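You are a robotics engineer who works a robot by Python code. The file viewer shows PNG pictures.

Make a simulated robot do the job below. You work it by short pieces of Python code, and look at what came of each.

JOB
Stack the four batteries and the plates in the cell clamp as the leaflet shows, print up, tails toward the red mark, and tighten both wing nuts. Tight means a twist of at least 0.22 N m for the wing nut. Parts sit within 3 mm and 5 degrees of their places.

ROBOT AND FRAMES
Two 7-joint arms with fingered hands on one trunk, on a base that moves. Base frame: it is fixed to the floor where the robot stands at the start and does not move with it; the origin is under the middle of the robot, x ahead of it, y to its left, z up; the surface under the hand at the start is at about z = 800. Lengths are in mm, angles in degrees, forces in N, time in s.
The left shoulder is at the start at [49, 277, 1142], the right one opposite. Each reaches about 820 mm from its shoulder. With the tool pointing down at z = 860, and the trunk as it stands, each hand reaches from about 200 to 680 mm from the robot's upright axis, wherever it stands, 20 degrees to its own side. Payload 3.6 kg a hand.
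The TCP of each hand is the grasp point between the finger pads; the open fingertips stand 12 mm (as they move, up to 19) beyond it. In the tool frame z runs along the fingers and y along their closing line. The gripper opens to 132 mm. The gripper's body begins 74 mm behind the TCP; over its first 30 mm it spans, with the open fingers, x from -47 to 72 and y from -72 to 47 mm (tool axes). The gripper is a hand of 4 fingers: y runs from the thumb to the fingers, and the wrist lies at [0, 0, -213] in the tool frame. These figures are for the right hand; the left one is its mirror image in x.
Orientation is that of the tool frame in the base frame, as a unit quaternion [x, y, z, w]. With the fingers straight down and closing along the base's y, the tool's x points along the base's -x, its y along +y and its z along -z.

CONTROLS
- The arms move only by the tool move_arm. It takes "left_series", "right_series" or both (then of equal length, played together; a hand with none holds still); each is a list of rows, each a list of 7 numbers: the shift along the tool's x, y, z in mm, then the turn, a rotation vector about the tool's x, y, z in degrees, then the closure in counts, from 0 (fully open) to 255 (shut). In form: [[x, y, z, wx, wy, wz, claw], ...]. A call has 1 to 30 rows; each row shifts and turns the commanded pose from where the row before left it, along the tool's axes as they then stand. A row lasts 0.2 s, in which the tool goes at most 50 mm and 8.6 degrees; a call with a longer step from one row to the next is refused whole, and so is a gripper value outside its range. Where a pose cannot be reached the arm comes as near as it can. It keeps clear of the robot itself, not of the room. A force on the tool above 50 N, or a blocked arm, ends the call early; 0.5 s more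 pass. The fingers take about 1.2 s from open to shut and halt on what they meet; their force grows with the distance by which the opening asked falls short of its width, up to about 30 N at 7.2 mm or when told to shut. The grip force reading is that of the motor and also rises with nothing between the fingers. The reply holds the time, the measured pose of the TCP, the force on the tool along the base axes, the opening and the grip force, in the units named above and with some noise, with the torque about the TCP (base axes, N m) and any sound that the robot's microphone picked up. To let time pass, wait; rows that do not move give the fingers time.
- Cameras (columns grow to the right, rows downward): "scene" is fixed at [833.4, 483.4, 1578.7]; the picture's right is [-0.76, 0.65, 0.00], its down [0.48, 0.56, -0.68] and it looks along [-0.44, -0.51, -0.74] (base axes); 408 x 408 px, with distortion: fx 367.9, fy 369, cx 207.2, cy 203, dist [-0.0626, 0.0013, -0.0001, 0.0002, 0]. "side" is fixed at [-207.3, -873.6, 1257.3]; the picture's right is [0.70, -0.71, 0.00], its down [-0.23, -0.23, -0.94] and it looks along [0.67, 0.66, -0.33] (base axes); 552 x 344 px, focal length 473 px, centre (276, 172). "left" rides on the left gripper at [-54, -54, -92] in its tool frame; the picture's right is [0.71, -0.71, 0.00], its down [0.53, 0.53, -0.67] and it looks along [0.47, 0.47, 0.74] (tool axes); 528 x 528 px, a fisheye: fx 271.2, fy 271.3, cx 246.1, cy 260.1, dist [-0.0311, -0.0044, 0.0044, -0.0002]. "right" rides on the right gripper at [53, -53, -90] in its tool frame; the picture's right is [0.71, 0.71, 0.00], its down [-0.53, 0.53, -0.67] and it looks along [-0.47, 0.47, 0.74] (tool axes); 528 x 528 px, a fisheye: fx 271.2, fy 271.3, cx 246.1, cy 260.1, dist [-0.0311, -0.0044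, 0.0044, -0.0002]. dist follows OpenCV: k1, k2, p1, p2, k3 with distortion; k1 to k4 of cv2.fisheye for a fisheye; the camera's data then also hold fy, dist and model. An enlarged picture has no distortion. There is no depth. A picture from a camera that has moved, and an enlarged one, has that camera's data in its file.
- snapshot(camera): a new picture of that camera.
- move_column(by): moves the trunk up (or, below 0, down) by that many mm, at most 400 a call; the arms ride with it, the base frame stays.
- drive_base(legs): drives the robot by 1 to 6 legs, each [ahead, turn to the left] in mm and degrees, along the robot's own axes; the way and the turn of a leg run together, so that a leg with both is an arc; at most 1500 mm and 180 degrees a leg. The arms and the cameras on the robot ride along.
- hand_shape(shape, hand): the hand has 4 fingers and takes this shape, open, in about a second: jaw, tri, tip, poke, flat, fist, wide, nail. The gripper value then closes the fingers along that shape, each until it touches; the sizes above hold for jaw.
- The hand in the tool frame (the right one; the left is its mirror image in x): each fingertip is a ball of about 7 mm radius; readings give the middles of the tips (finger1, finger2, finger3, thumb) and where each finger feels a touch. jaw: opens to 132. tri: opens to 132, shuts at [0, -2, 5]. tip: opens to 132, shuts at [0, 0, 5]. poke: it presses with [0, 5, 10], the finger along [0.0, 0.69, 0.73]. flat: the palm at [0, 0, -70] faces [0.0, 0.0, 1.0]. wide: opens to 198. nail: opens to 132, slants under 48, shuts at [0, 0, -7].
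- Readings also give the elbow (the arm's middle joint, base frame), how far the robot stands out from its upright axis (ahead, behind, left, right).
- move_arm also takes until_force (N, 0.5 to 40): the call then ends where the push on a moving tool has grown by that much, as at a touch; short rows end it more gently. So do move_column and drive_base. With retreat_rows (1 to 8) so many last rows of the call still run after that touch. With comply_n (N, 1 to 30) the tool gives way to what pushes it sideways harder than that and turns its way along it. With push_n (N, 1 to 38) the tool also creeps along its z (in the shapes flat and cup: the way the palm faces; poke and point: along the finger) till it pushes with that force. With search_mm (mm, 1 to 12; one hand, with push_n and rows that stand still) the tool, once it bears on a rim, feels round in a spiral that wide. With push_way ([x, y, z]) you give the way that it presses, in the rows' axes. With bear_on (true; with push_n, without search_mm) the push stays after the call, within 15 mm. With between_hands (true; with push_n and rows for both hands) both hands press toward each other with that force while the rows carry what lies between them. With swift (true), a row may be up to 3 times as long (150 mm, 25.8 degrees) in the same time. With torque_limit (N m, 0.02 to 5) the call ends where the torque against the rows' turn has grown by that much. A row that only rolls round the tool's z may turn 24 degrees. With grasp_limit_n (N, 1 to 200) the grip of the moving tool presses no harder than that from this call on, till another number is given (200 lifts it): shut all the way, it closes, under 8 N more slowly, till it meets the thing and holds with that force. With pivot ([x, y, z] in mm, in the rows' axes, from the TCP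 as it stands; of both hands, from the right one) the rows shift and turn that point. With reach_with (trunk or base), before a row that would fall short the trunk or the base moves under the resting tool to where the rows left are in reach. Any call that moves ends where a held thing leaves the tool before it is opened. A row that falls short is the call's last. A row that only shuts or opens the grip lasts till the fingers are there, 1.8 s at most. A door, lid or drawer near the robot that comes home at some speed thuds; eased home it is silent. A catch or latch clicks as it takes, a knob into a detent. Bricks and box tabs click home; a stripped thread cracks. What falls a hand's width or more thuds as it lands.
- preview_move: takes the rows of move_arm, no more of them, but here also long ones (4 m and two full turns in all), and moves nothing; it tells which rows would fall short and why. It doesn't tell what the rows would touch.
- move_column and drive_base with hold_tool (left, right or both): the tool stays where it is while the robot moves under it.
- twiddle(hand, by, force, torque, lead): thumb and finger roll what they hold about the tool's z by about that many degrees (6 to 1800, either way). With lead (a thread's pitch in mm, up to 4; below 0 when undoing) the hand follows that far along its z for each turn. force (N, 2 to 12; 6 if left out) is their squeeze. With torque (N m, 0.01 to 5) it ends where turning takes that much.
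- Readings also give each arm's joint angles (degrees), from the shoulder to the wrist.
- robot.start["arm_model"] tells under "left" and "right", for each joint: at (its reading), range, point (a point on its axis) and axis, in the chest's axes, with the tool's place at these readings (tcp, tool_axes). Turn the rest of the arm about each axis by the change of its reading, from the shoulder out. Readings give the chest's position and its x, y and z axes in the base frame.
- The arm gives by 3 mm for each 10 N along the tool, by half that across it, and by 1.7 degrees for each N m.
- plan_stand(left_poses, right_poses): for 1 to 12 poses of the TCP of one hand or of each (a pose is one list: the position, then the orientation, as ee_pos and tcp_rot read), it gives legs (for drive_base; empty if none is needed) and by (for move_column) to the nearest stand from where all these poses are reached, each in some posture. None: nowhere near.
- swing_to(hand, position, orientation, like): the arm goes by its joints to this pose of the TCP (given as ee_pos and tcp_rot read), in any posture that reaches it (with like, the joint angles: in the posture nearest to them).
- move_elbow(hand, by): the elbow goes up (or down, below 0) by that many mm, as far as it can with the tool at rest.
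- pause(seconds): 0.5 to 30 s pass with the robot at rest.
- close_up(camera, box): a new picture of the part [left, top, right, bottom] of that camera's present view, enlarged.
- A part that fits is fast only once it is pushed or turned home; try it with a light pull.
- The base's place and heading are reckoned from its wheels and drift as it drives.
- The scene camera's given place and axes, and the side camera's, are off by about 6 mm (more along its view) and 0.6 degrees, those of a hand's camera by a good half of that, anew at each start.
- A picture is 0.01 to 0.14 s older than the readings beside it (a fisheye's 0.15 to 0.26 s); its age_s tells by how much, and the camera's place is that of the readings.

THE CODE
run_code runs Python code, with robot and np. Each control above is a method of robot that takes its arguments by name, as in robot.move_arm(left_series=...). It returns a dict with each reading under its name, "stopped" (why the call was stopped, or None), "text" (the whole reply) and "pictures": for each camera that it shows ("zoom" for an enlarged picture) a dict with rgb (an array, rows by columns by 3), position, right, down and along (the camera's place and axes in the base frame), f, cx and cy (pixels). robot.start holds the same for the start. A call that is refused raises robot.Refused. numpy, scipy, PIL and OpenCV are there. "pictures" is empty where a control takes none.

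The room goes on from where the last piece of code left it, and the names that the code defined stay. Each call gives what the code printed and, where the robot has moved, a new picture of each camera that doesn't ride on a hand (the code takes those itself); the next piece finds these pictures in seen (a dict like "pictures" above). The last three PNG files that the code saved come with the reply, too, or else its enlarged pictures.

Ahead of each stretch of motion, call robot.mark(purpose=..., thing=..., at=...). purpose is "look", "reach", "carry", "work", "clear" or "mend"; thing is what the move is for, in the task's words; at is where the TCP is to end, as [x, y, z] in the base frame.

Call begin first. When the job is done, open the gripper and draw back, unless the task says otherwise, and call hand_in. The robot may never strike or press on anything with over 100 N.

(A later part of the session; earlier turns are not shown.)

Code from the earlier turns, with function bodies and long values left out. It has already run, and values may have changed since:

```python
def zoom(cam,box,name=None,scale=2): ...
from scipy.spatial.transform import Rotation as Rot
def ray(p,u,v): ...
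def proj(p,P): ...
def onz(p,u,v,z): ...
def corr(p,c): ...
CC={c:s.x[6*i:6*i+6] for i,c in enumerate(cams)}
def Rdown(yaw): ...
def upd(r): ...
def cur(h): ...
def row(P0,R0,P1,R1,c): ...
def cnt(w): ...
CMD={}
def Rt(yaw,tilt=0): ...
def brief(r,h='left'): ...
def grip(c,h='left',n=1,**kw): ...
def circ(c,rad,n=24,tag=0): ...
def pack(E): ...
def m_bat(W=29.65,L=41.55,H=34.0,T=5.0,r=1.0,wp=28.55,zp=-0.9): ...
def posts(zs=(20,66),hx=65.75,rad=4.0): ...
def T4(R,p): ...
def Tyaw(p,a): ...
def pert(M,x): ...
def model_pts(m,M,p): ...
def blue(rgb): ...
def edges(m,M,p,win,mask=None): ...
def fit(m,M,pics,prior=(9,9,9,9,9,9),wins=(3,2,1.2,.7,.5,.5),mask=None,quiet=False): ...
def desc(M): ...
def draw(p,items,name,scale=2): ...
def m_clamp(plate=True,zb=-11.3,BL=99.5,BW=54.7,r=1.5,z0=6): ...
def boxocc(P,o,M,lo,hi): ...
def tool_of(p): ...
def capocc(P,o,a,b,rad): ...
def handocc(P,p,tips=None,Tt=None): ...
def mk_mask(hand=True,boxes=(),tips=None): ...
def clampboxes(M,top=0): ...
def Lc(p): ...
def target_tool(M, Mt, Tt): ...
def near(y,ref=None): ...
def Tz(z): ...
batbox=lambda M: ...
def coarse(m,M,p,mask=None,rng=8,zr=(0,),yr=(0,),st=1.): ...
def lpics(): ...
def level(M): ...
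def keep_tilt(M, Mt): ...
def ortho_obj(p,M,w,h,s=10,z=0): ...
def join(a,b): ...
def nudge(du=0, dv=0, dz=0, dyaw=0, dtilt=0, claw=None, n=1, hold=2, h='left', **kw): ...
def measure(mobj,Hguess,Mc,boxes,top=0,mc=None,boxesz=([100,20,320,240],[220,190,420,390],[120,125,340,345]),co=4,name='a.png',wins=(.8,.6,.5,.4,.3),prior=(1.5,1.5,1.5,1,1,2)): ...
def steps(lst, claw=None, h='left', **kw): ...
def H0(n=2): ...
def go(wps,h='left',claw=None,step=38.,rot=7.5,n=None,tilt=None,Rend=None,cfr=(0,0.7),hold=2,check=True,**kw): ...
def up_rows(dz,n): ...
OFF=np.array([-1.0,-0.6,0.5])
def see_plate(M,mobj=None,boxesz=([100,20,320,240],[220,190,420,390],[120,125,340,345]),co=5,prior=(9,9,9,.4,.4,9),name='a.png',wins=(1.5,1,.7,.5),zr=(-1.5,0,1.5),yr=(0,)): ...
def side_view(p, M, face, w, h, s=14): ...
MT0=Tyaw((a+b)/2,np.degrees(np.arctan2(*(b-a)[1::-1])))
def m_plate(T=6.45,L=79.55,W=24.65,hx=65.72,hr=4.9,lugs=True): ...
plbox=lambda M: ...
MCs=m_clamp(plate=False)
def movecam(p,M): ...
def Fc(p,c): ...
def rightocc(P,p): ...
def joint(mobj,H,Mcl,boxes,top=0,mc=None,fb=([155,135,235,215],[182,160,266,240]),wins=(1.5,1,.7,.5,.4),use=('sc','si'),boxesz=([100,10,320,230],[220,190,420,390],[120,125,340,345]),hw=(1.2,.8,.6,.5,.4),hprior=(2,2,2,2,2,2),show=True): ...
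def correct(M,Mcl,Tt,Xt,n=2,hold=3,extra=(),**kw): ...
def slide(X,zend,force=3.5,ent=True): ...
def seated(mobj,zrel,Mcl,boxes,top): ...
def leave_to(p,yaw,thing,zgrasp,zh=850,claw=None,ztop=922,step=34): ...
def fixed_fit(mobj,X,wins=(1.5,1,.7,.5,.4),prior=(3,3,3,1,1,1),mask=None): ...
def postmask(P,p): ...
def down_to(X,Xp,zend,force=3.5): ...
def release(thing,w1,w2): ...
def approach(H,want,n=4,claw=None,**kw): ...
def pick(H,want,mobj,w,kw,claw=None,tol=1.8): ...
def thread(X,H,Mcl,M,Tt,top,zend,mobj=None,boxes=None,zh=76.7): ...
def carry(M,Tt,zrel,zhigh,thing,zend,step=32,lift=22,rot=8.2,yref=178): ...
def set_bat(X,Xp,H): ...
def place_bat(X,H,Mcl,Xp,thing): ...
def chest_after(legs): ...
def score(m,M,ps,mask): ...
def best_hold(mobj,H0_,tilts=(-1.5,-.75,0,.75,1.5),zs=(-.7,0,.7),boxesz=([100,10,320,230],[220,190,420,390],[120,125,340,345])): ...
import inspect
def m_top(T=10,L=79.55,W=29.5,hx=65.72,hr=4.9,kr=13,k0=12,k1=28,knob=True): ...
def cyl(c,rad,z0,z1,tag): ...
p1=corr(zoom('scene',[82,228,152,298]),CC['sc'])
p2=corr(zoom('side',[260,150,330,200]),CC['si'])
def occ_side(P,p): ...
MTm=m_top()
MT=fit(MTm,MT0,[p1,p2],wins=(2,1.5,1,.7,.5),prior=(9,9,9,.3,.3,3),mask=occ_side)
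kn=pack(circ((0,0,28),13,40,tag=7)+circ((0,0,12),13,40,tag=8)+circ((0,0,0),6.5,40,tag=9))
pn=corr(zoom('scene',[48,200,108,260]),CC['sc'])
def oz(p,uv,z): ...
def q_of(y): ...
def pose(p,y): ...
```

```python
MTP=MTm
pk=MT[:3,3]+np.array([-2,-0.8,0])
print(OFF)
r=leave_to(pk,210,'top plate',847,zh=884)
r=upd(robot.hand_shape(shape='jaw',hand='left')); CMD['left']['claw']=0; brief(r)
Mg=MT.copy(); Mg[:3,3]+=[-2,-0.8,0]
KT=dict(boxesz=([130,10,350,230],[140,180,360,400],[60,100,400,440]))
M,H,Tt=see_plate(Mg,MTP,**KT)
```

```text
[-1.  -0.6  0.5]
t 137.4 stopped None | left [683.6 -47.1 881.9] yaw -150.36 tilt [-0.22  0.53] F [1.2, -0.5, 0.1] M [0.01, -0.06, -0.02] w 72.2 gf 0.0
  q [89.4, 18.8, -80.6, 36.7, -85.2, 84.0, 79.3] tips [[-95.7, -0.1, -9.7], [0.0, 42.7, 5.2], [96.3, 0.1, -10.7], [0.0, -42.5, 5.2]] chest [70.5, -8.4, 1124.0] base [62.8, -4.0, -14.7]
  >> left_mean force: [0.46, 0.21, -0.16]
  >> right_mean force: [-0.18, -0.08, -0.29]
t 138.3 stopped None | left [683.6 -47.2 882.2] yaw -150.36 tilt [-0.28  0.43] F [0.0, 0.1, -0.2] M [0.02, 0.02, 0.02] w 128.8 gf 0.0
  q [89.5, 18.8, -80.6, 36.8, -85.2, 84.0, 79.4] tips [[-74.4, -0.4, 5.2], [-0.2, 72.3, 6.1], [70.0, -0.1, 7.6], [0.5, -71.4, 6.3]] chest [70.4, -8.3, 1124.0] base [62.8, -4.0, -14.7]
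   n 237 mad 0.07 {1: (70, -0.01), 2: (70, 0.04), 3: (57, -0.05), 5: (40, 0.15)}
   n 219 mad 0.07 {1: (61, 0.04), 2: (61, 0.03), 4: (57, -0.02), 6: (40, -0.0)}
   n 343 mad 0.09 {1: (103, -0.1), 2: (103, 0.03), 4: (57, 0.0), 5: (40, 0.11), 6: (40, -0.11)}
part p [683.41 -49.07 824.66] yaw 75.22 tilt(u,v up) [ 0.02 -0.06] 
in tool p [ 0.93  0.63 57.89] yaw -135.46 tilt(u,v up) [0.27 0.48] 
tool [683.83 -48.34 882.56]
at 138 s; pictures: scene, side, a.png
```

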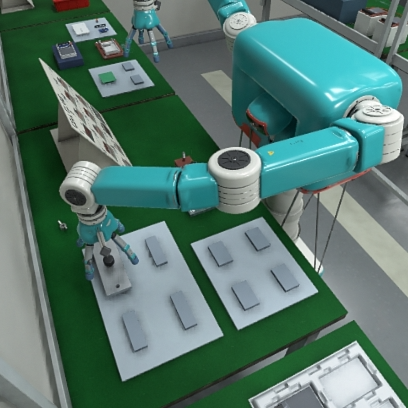

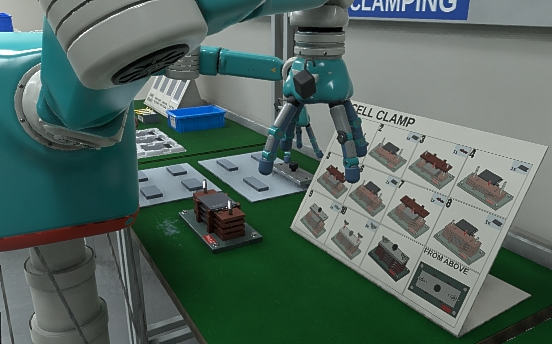

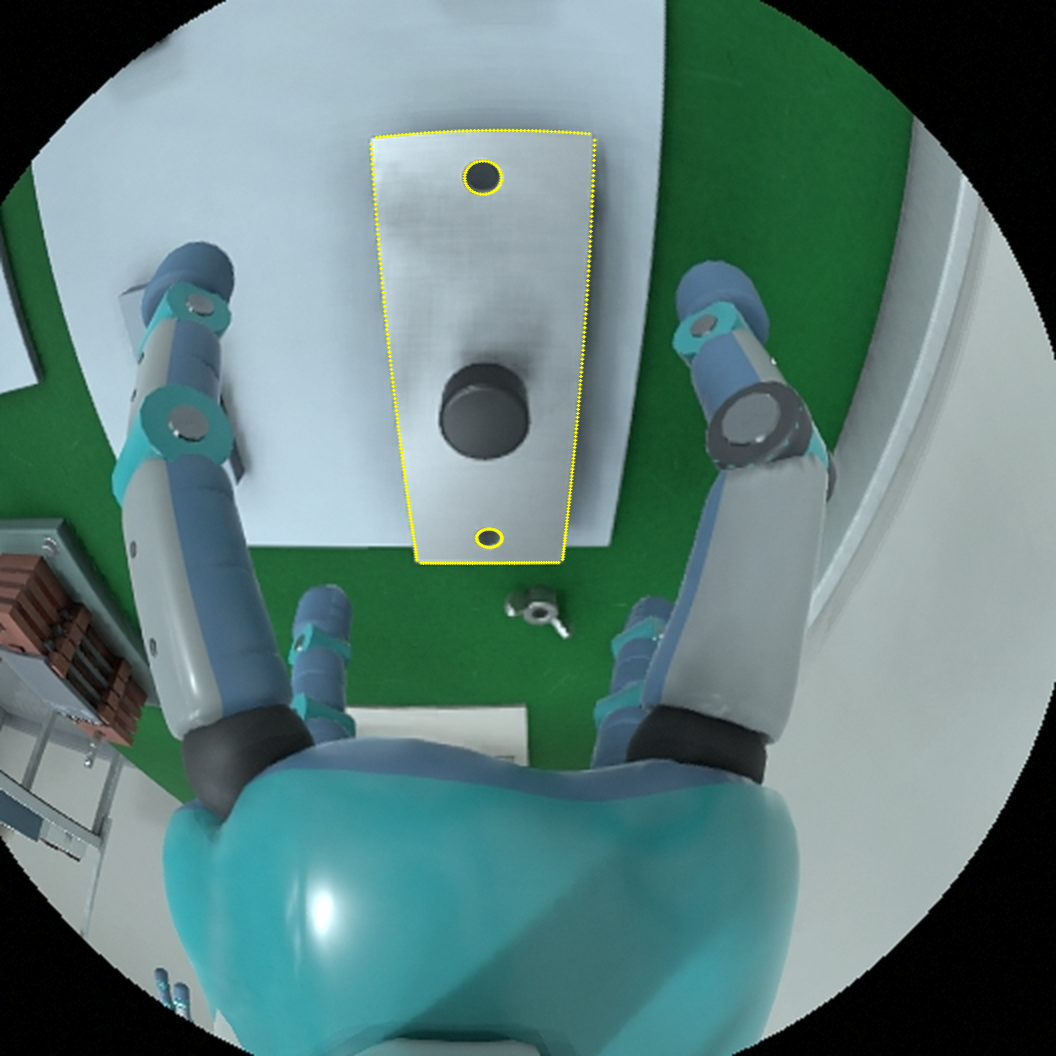

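```python
pN1a=Lc(zoom('left',[225,262,313,350],'b.png'))
want=np.array([0.4,0.6,22.0])
approach(H,want,claw=cnt(46),until_force=3)
H1=H.copy(); H1[:3,3]=want
KT=dict(boxesz=([130,0,350,220],[140,180,360,400],[60,40,440,420]))
pf=Lc(robot.snapshot(camera='left')['pictures']['left'])
M,H,Tt=see_plate(tool_of(pf)@H1,MTP,co=2,prior=(9,9,9,1,1,9),**KT)
```

```text
t 140.6 stopped None | left [683.3 -46.9 848.1] yaw -150.36 tilt [-0.22  0.53] F [-0.3, -0.5, 0.2] M [0.01, 0.01, -0.01] w 45.1 gf 0.0
  q [86.6, 16.4, -81.5, 33.8, -86.1, 80.9, 78.0] tips [[-28.8, -0.5, 4.8], [0.2, 28.6, 4.7], [28.8, 0.5, 4.9], [0.4, -29.8, 6.6]] chest [70.5, -8.3, 1124.0] base [62.8, -4.0, -14.7]
  >> left_mean force: [0.11, 0.24, 0.26]
  >> right_mean force: [0.26, 0.14, 0.1]
   n 167 mad 0.04 {1: (35, 0.01), 2: (35, 0.05), 3: (57, -0.01), 5: (40, 0.15)}
   n 122 mad 0.04 {1: (13, 0.01), 2: (16, 0.08), 4: (53, -0.0), 6: (40, 0.01)}
   n 271 mad 0.18 {1: (44, -0.14), 2: (42, 0.04), 3: (57, -0.05), 4: (48, 0.51), 5: (40, 0.07), 6: (40, -0.31)}
part p [684.19 -48.65 825.32] yaw 75.15 tilt(u,v up) [ 0.08 -0.21] 
in tool p [ 0.98  0.15 22.29] yaw -135.43 tilt(u,v up) [0.25 0.6 ] 
tool [683.95 -47.89 847.61]
at 141 s; pictures: scene, side, b.png, a.png
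```

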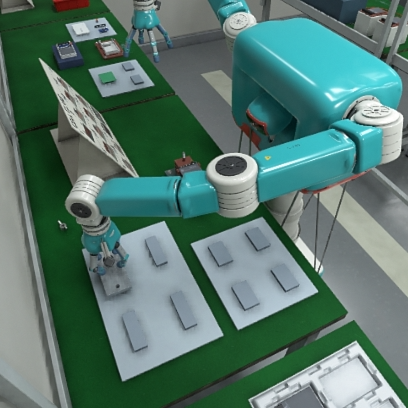

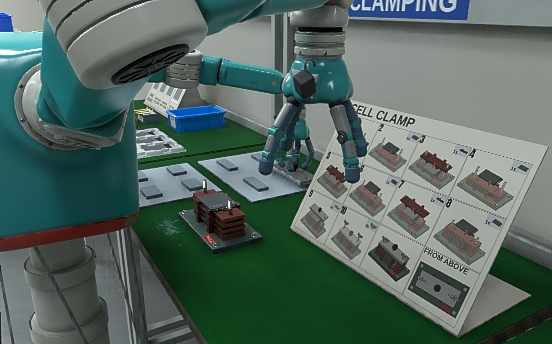

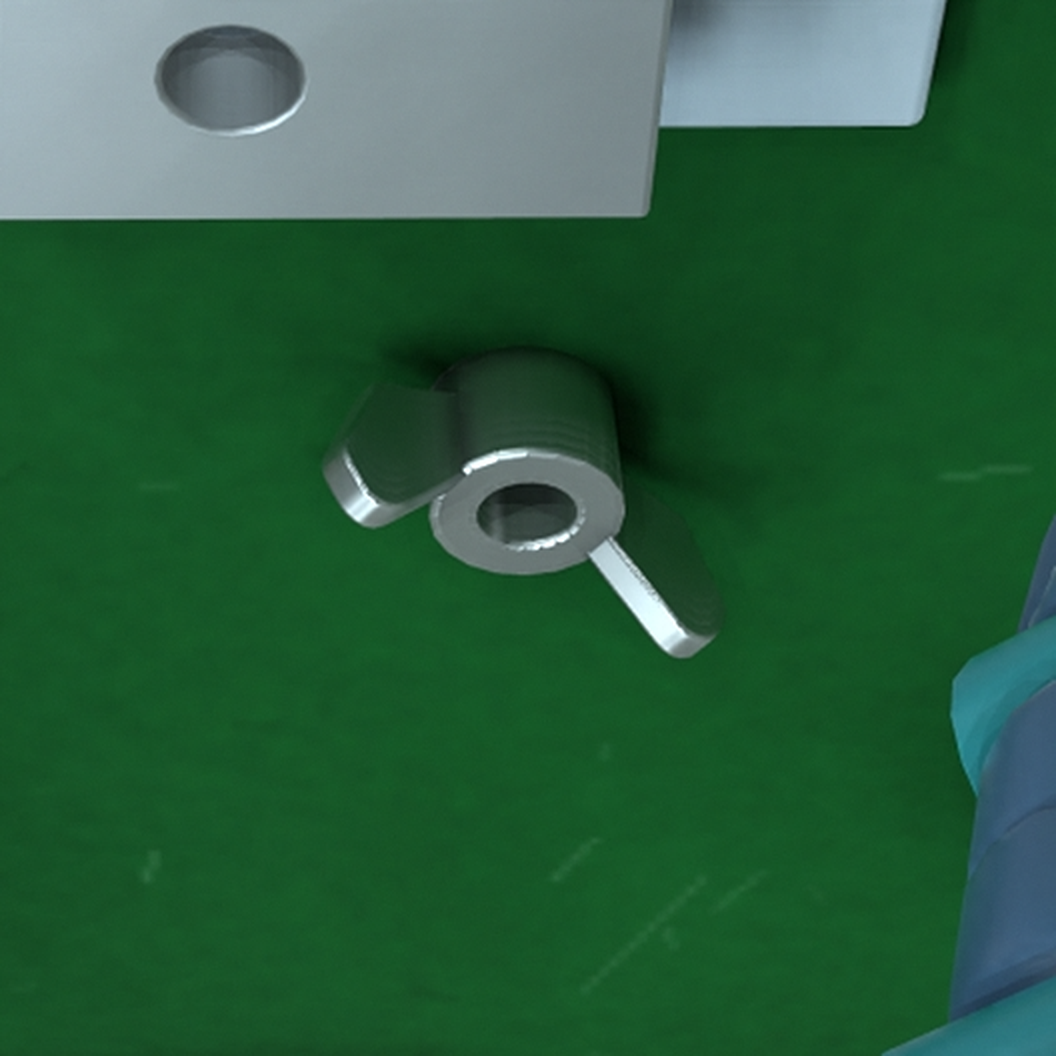

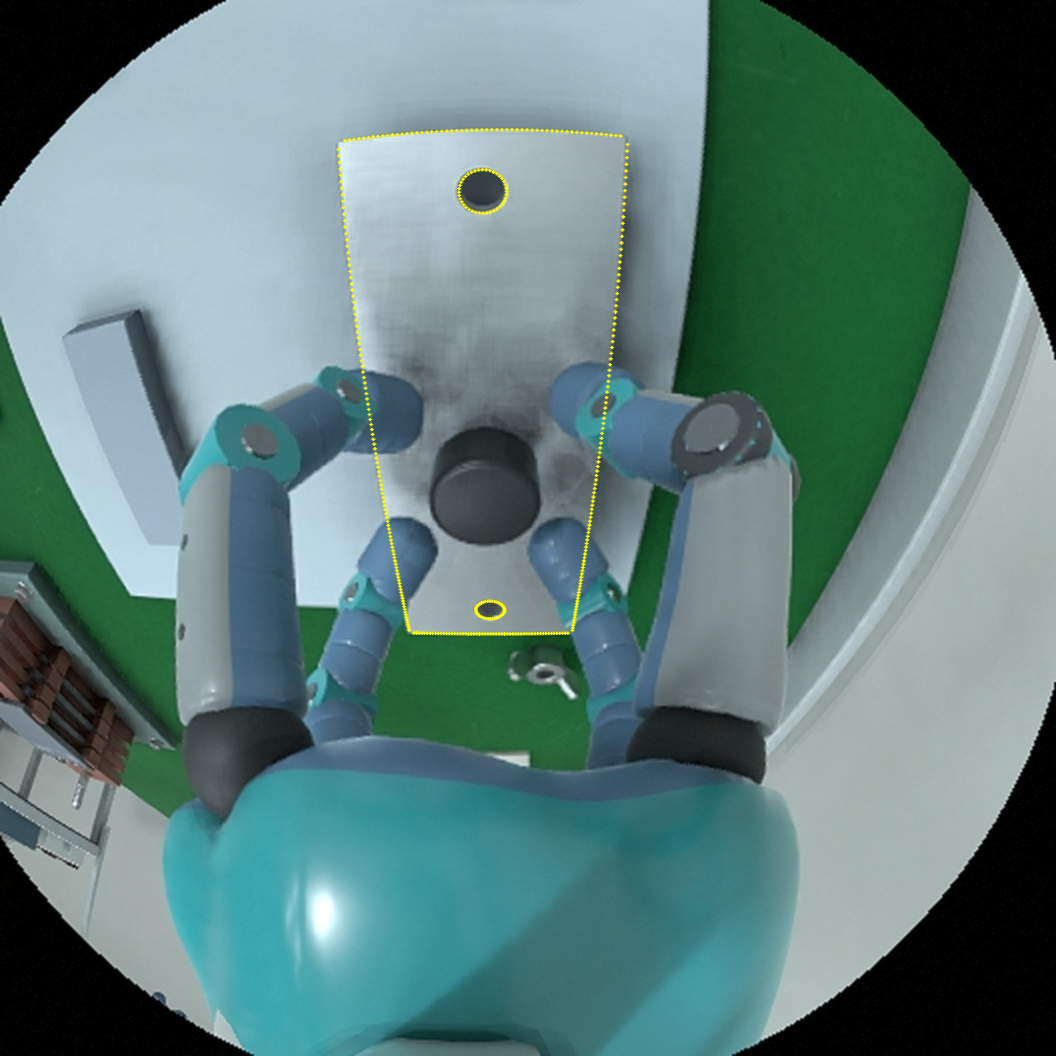

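```python
pN1b=Lc(zoom('left',[228,293,316,381]))
KT=dict(boxesz=([130,0,350,220],[140,180,360,400]))
r=grip(cnt(14),n=4,grasp_limit_n=24)
M,H,Tt=see_plate(M,MTP,co=2,prior=(9,9,9,1,1,9),**KT)
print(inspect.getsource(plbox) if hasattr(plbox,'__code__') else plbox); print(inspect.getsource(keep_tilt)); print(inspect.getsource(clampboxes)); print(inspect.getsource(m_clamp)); print(np.unique(MCs['tag']))
```

```text
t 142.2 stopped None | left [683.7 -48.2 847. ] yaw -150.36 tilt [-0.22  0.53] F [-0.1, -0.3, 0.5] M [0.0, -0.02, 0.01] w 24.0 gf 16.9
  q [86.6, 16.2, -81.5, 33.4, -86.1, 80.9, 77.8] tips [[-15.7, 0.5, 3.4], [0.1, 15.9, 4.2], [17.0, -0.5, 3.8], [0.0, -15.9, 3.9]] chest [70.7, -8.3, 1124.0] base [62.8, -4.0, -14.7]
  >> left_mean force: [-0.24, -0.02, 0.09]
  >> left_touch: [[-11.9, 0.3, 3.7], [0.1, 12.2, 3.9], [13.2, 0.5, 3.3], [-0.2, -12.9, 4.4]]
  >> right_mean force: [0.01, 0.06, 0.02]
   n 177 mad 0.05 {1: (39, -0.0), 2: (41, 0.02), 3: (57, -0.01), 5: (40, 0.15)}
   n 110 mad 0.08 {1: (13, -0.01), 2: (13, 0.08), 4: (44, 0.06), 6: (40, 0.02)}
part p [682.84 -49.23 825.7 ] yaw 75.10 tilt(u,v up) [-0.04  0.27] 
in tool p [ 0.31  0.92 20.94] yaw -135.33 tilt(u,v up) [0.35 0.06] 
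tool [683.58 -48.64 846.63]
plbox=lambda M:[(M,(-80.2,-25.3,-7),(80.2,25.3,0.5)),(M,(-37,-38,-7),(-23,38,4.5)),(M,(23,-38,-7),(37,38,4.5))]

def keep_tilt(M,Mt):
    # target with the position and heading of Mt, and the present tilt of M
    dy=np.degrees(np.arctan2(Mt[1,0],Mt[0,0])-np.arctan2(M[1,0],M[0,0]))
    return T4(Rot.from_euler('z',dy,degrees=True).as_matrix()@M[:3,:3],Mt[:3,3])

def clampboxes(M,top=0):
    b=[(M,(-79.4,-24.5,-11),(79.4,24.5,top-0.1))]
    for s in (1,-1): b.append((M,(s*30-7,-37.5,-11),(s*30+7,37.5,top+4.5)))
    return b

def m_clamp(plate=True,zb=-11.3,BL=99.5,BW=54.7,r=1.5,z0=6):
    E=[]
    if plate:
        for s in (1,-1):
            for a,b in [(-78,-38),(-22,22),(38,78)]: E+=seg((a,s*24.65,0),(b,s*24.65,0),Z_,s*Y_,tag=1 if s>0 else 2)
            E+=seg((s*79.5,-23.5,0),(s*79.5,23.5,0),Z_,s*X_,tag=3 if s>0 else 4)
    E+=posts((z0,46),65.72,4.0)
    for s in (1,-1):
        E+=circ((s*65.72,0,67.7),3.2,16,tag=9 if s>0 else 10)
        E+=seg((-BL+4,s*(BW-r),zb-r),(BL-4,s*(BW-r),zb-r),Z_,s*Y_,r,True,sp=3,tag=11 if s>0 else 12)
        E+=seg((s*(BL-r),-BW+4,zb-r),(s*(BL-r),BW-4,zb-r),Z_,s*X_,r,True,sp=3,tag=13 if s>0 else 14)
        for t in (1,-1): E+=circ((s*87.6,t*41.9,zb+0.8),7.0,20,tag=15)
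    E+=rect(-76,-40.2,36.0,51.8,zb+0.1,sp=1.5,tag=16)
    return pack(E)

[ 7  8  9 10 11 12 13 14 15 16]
at 142 s; pictures: scene, side, a.png
```

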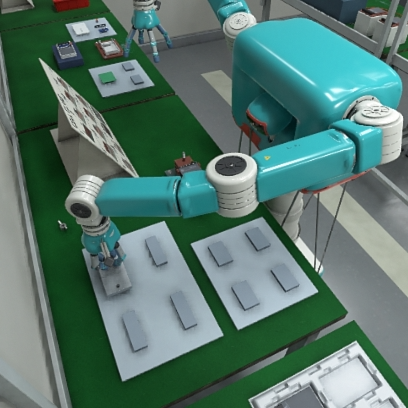

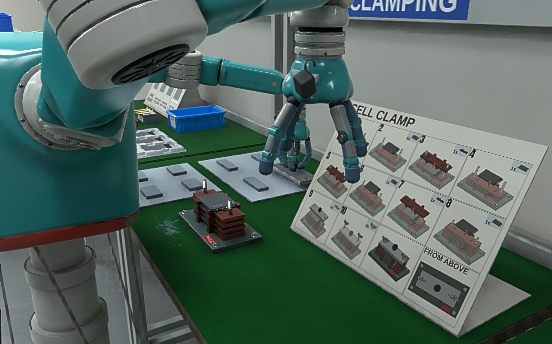

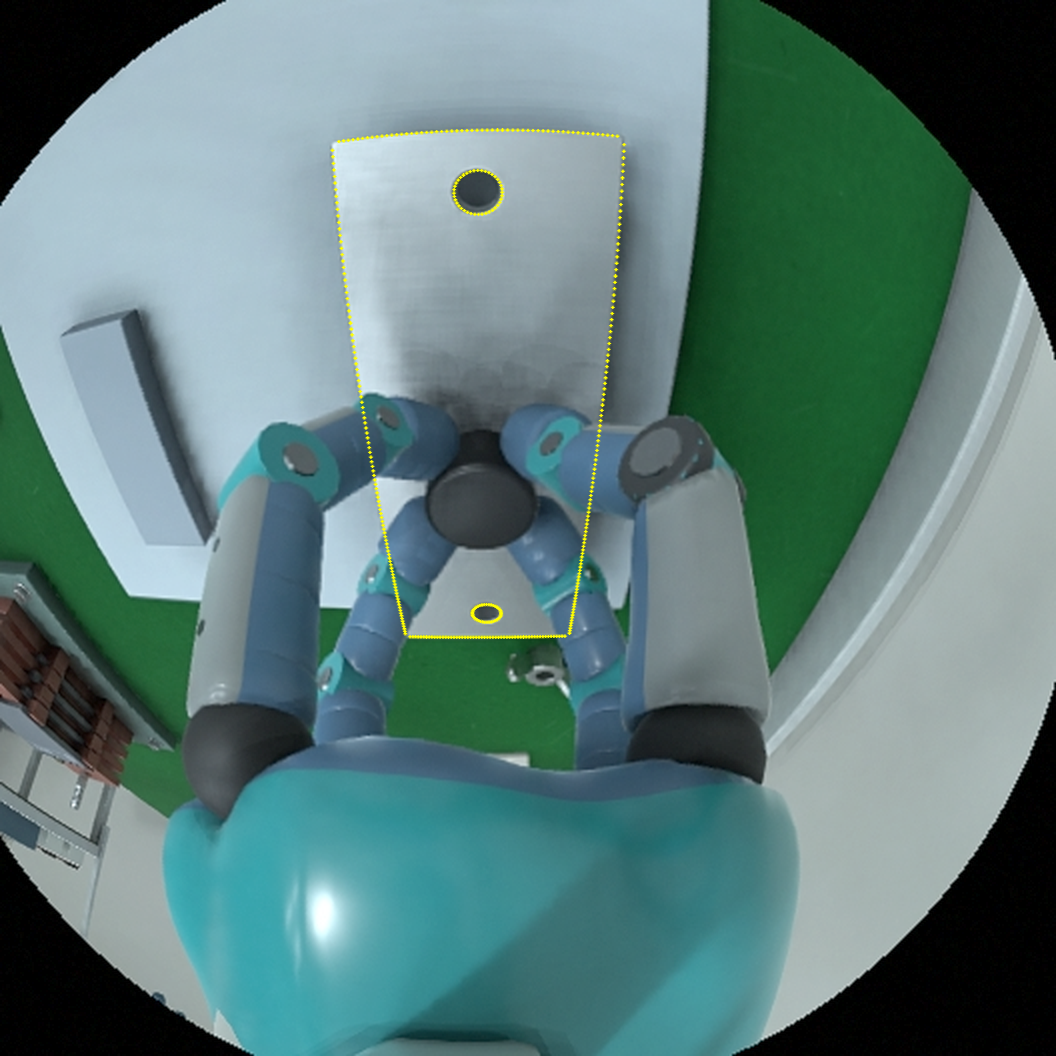

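```python
tpbox=lambda M:[(M,(-80.2,-30.1,-10.5),(80.2,30.1,0.5)),(M,(-13,-13,0),(13,13,24))]
Mc=Tyaw([347.8,-140.3,823.3],75.2)
carry(M,Tt,86,940,'top plate',895,step=30,yref=210)
BZ=([130,0,350,220],[140,180,360,400],[60,0,420,360])
X,H,Mcl,M,Tt=joint(MTP,H,Mc,tpbox,top=41.1,hw=(1.5,1.2,.8,.5,.4),hprior=(2,2,2,2,2,2),mc=MCs,boxesz=BZ[:2])
```

```text
t 146.3 stopped None | left [ 349.  -140.7  931.9] yaw -150.00 tilt [-0.3   0.17] F [0.1, 0.5, -2.0] M [0.0, 0.02, 0.0] w 23.9 gf 23.9
  q [99.5, 16.0, -78.5, 101.3, -84.4, 83.0, 149.2] tips [[-15.7, 0.5, 3.4], [0.1, 15.9, 4.2], [17.0, -0.5, 3.8], [0.0, -15.9, 3.9]] chest [70.4, -8.4, 1124.0] base [62.8, -4.0, -14.7]
  >> left_mean force: [0.21, -0.23, -2.78]
  >> left_touch: [[-11.9, 0.4, 4.1], [-0.2, 13.8, 4.1], [13.2, -0.2, 4.2], [0.5, -13.4, 4.1]]
  >> right_mean force: [-0.4, 0.09, 0.2]
in hand p [ 0.66  1.   20.05] yaw -135.16 tilt(u,v up) [-0.57 -0.32]
hand cam only p [-2.03 -1.2  89.9 ] yaw -0.02 tilt(u,v up) [0.76 0.73]
   n 211 {1: (1, -0.18), 4: (10, 0.2), 5: (40, 0.0), 12: (103, 0.09), 13: (57, -0.1)}
   n 274 {2: (56, 0.0), 3: (19, -0.01), 6: (40, -0.04), 11: (103, 0.06), 14: (56, -0.17)}
clamp p [ 349.04 -140.62  823.52] yaw 75.02 tilt(u,v up) [ 0.69 -0.06]
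JOINT p [-1.68 -1.17 88.35] yaw 0.11 tilt(u,v up) [0.07 0.78] | ends [-1.67 -1.04 88.43] [-1.7  -1.3  88.27]
at 146 s; pictures: scene, side, a.png, b.png, c.png
```

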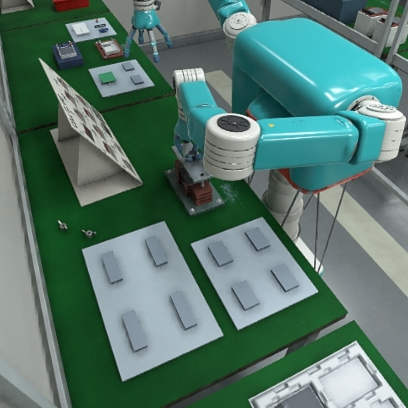

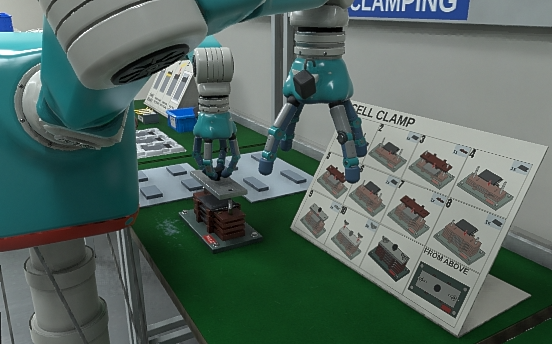

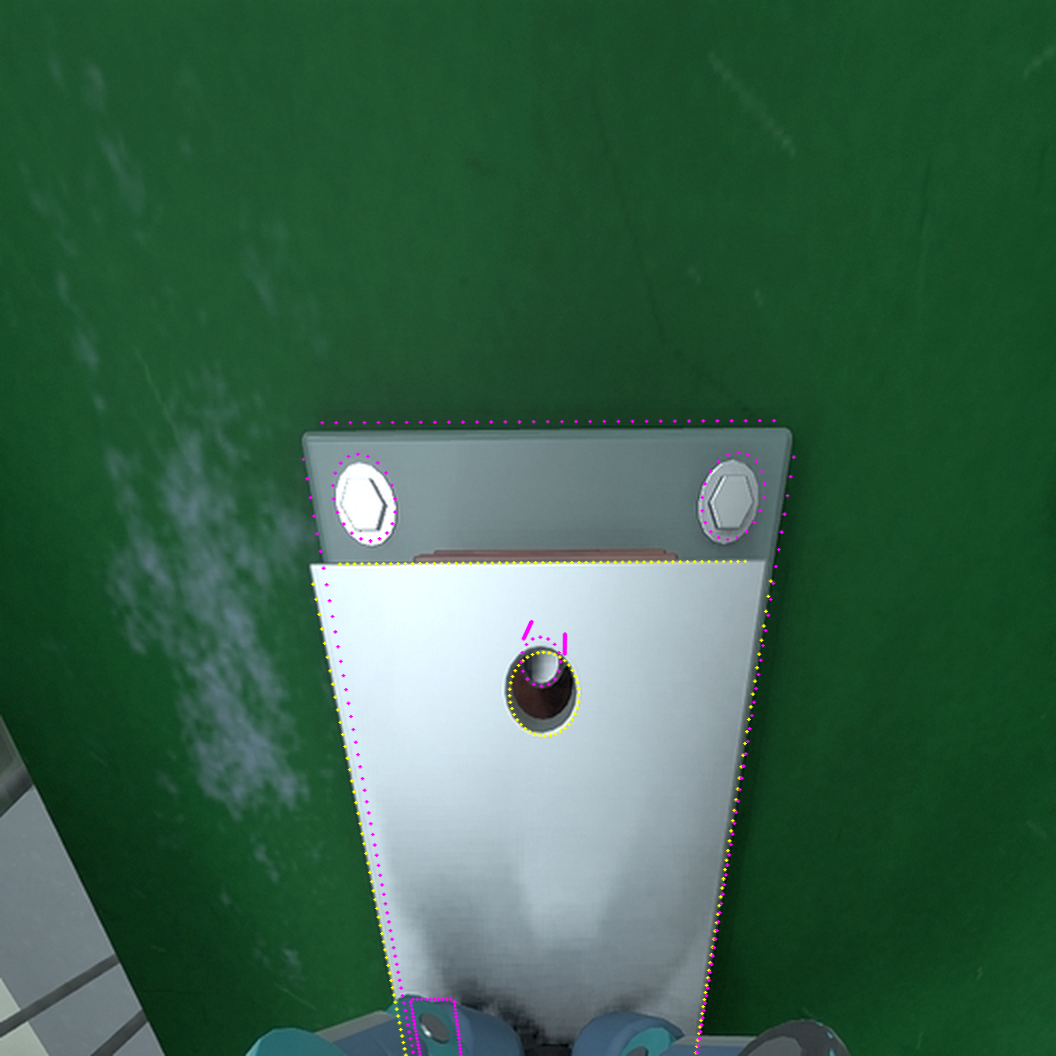

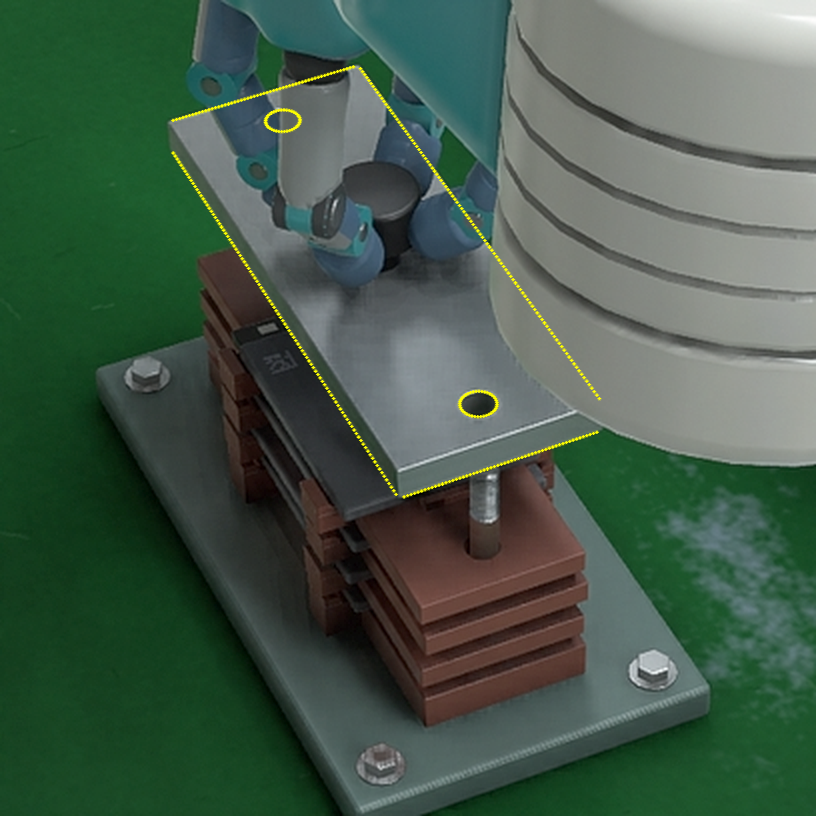

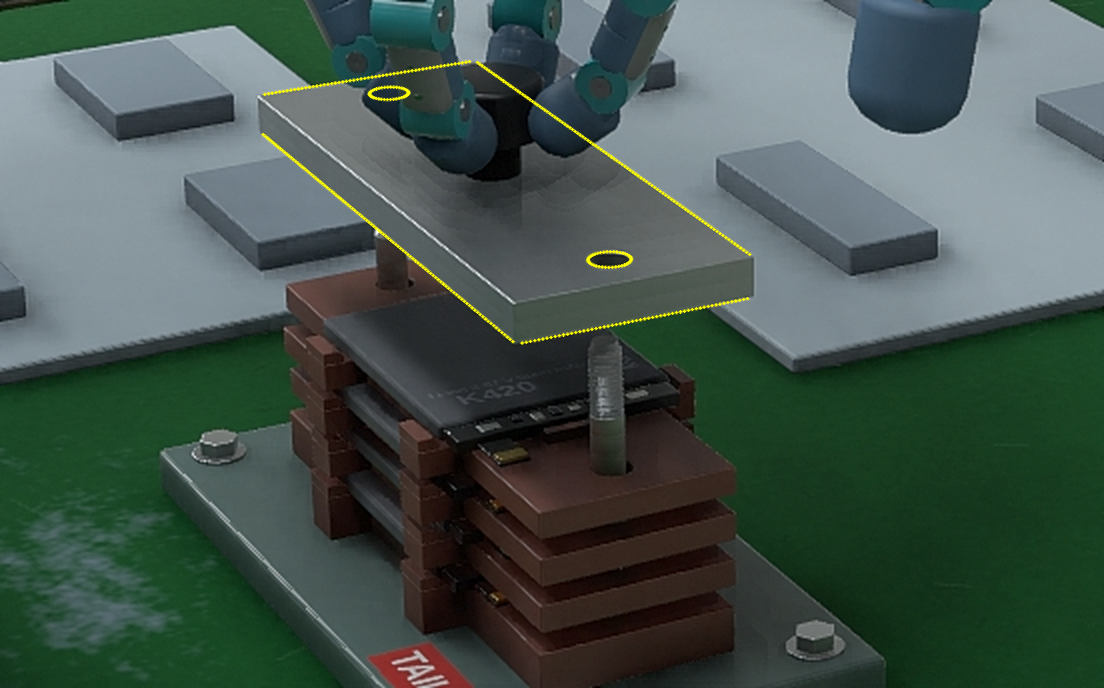

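```python
def tilt_rows(X,dz,n=2,hold=3,**kw):
    # bring the held part to the clamp's centre line, level, lowering by dz
    P,R=cur('left'); c=CMD['left']['claw']; Rc=Rot.from_euler('z',75.2,degrees=True).as_matrix()
    rv=Rot.from_matrix(Rc@X[:3,:3].T@Rc.T).as_rotvec(); Rr=Rot.from_rotvec(rv).as_matrix()
    o=R@H[:3,3]; d=Rc@np.array([-X[0,3],-X[1,3],-dz])-(Rr@o-o); rows=[]; P0,R0=P,R
    for i in range(n):
        P1=P0+d*(i+1)/n; R1=Rot.from_rotvec(rv*(i+1)/n).as_matrix()@R0; rows.append(row(P,R,P1,R1,c)); P,R=P1,R1
    r=upd(robot.move_arm(left_series=rows+[[0,0,0,0,0,0,c]]*hold,**kw)); brief(r); return r
Xf=fixed_fit(MTP,X,wins=(.7,.5,.4),mask=None) if False else X
r=tilt_rows(X,X[2,3]-80.3)
H2=H.copy()
X,H,Mcl,M,Tt=joint(MTP,H,Mc,tpbox,top=41.1,hw=(1.5,1.2,.8,.5,.4),hprior=(3,3,3,2,2,2),mc=MCs,boxesz=BZ[:2])
```

```text
t 147.8 stopped None | left [ 347.5 -138.5  923.8] yaw -150.16 tilt [0.63 0.17] F [-0.2, 0.0, -2.9] M [-0.03, 0.0, -0.01] w 24.0 gf 23.9
  q [99.1, 16.0, -79.5, 102.6, -85.9, 82.3, 150.5] tips [[-15.7, 0.5, 3.4], [0.1, 15.9, 4.2], [16.8, 0.0, 4.6], [0.0, -15.9, 3.9]] chest [70.4, -8.3, 1124.0] base [62.8, -4.0, -14.7]
  >> left_mean force: [0.15, -0.04, -2.26]
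  >> left_touch: [[-12.7, -0.5, 4.3], [0.2, 12.9, 4.1], [12.7, 0.5, 3.4], [-0.1, -13.1, 4.0]]
  >> right_mean force: [-0.03, 0.06, 0.1]
in hand p [ 0.38  1.1  20.82] yaw -135.31 tilt(u,v up) [ 0.27 -0.05]
hand cam only p [ 0.68  1.4  81.03] yaw 0.06 tilt(u,v up) [-0.   -0.52]
   n 209 {4: (9, 0.13), 5: (40, -0.04), 12: (103, 0.1), 13: (57, -0.12)}
   n 275 {2: (55, -0.03), 3: (19, 0.04), 6: (40, -0.05), 11: (104, 0.06), 14: (57, -0.16)}
clamp p [ 348.06 -141.41  824.05] yaw 75.31 tilt(u,v up) [ 0.06 -0.26]
JOINT p [ 0.9   0.81 80.4 ] yaw 0.06 tilt(u,v up) [-0.07 -0.27] | ends [ 0.91  0.88 80.32] [ 0.88  0.74 80.48]
at 148 s; pictures: scene, side, a.png, b.png, c.png
```

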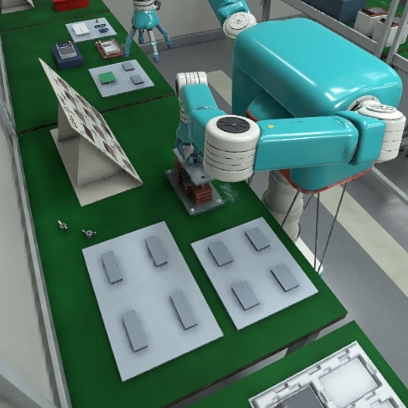

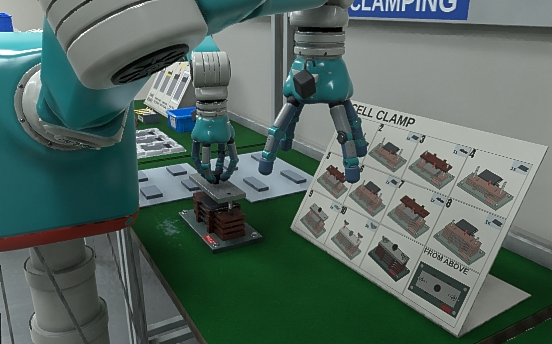

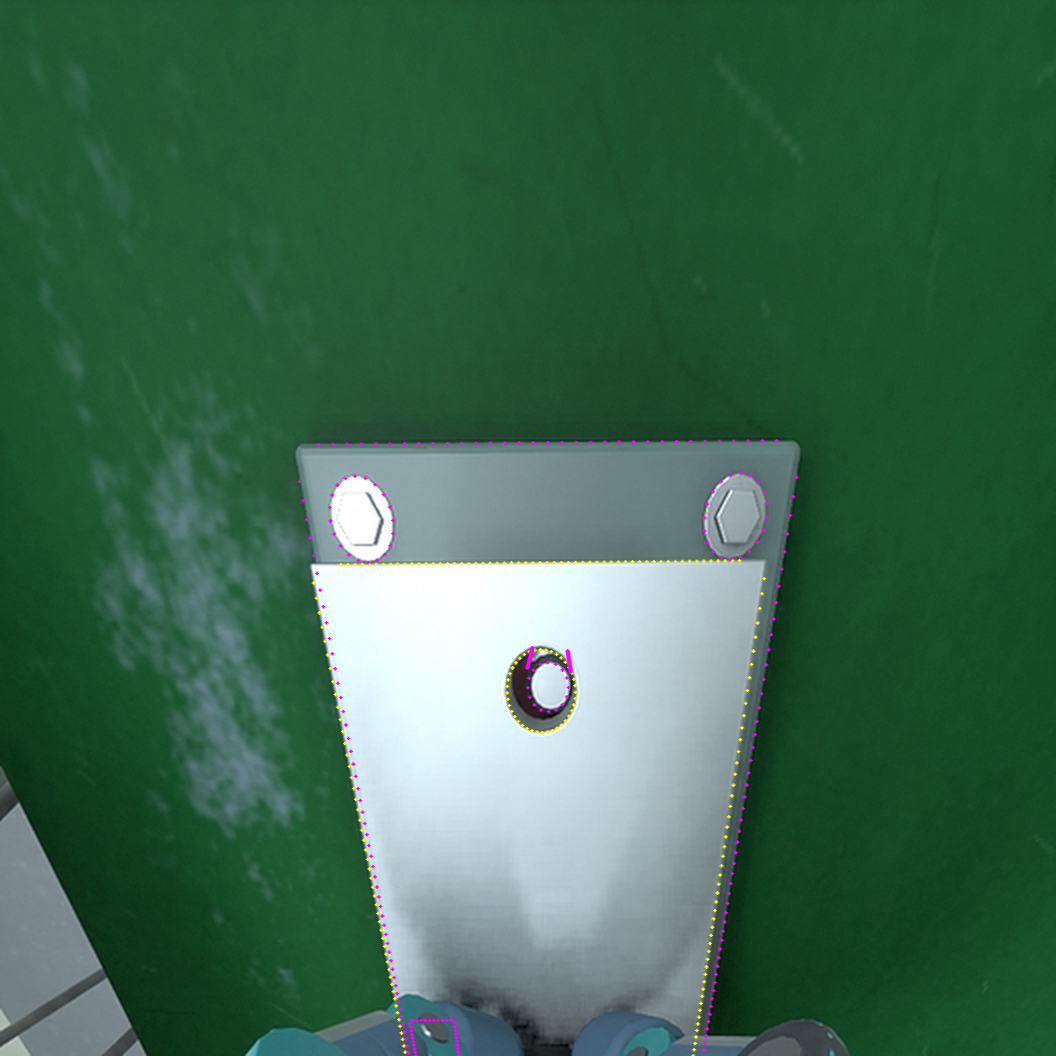

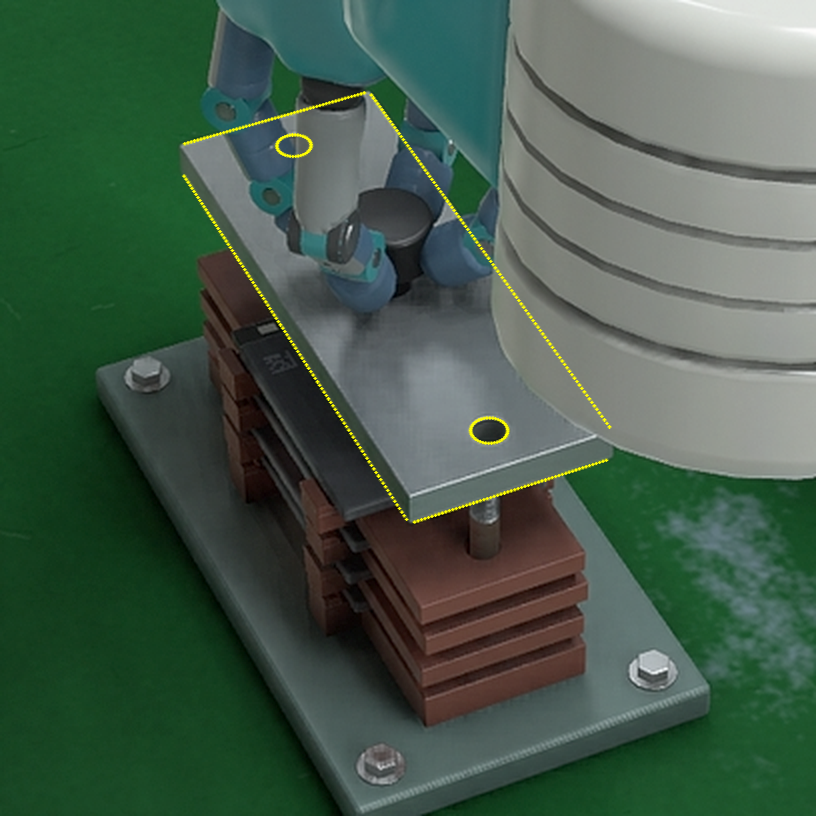

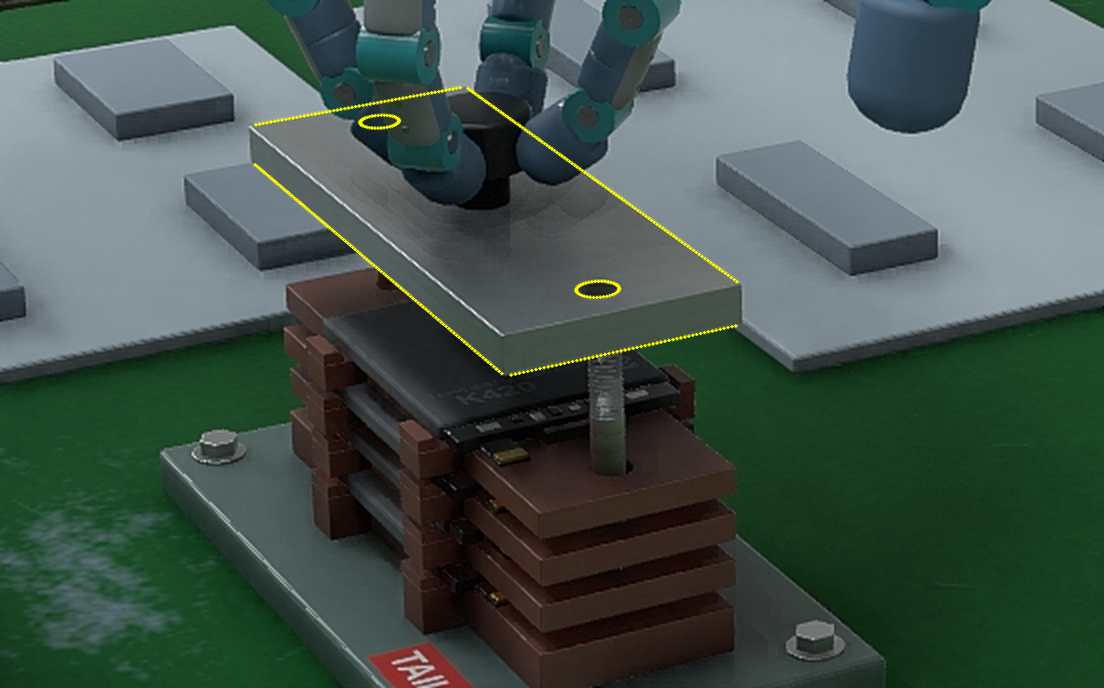

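```python
Y=X.copy(); Y[:2,3]*=0.85
r=slide(Y,51.0,force=4)
X,H,Mcl,M,Tt=joint(MTP,H,Mc,tpbox,top=41.1,hw=(1.2,.8,.5,.4),hprior=(3,3,3,2,2,2),mc=MCs,boxesz=BZ[:2],fb=([155,140,235,220],[182,170,266,242]))
```

```text
t 150.9 stopped None | left [ 348.4 -138.6  895.1] yaw -150.16 tilt [0.63 0.17] F [0.6, -0.3, -0.8] M [-0.01, 0.03, 0.01] w 24.0 gf 24.2
  q [96.6, 14.7, -82.4, 102.0, -89.1, 80.1, 150.6] tips [[-15.7, 0.5, 3.4], [0.1, 15.9, 4.2], [16.8, 0.0, 4.6], [0.0, -15.9, 3.9]] chest [70.4, -8.4, 1124.0] base [62.8, -4.0, -14.7]
  >> left_mean force: [0.11, -0.26, -0.73]
  >> left_touch: [[-12.0, -0.4, 3.7], [-0.1, 13.4, 4.5], [12.4, 0.0, 4.0], [0.1, -13.2, 3.6]]
  >> right_mean force: [-0.1, -0.04, 0.02]
in hand p [ 0.45  1.03 20.69] yaw -135.30 tilt(u,v up) [ 0.26 -0.41]
hand cam only p [ 0.37  0.47 51.18] yaw 0.11 tilt(u,v up) [ 0.12 -0.09]
   n 188 {1: (2, -0.88), 4: (6, 0.03), 5: (19, 0.05), 12: (104, 0.15), 13: (57, -0.06)}
   n 250 {2: (55, 0.05), 3: (16, 0.02), 6: (19, 0.09), 11: (103, 0.08), 14: (57, -0.07)}
clamp p [ 347.53 -140.62  822.46] yaw 75.24 tilt(u,v up) [ 0.13 -0.06]
JOINT p [ 0.63  0.36 51.15] yaw 0.10 tilt(u,v up) [-0.08 -0.07] | ends [ 0.64  0.47 51.06] [ 0.62  0.24 51.24]
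at 151 s; pictures: scene, side, a.png, b.png, c.png
```

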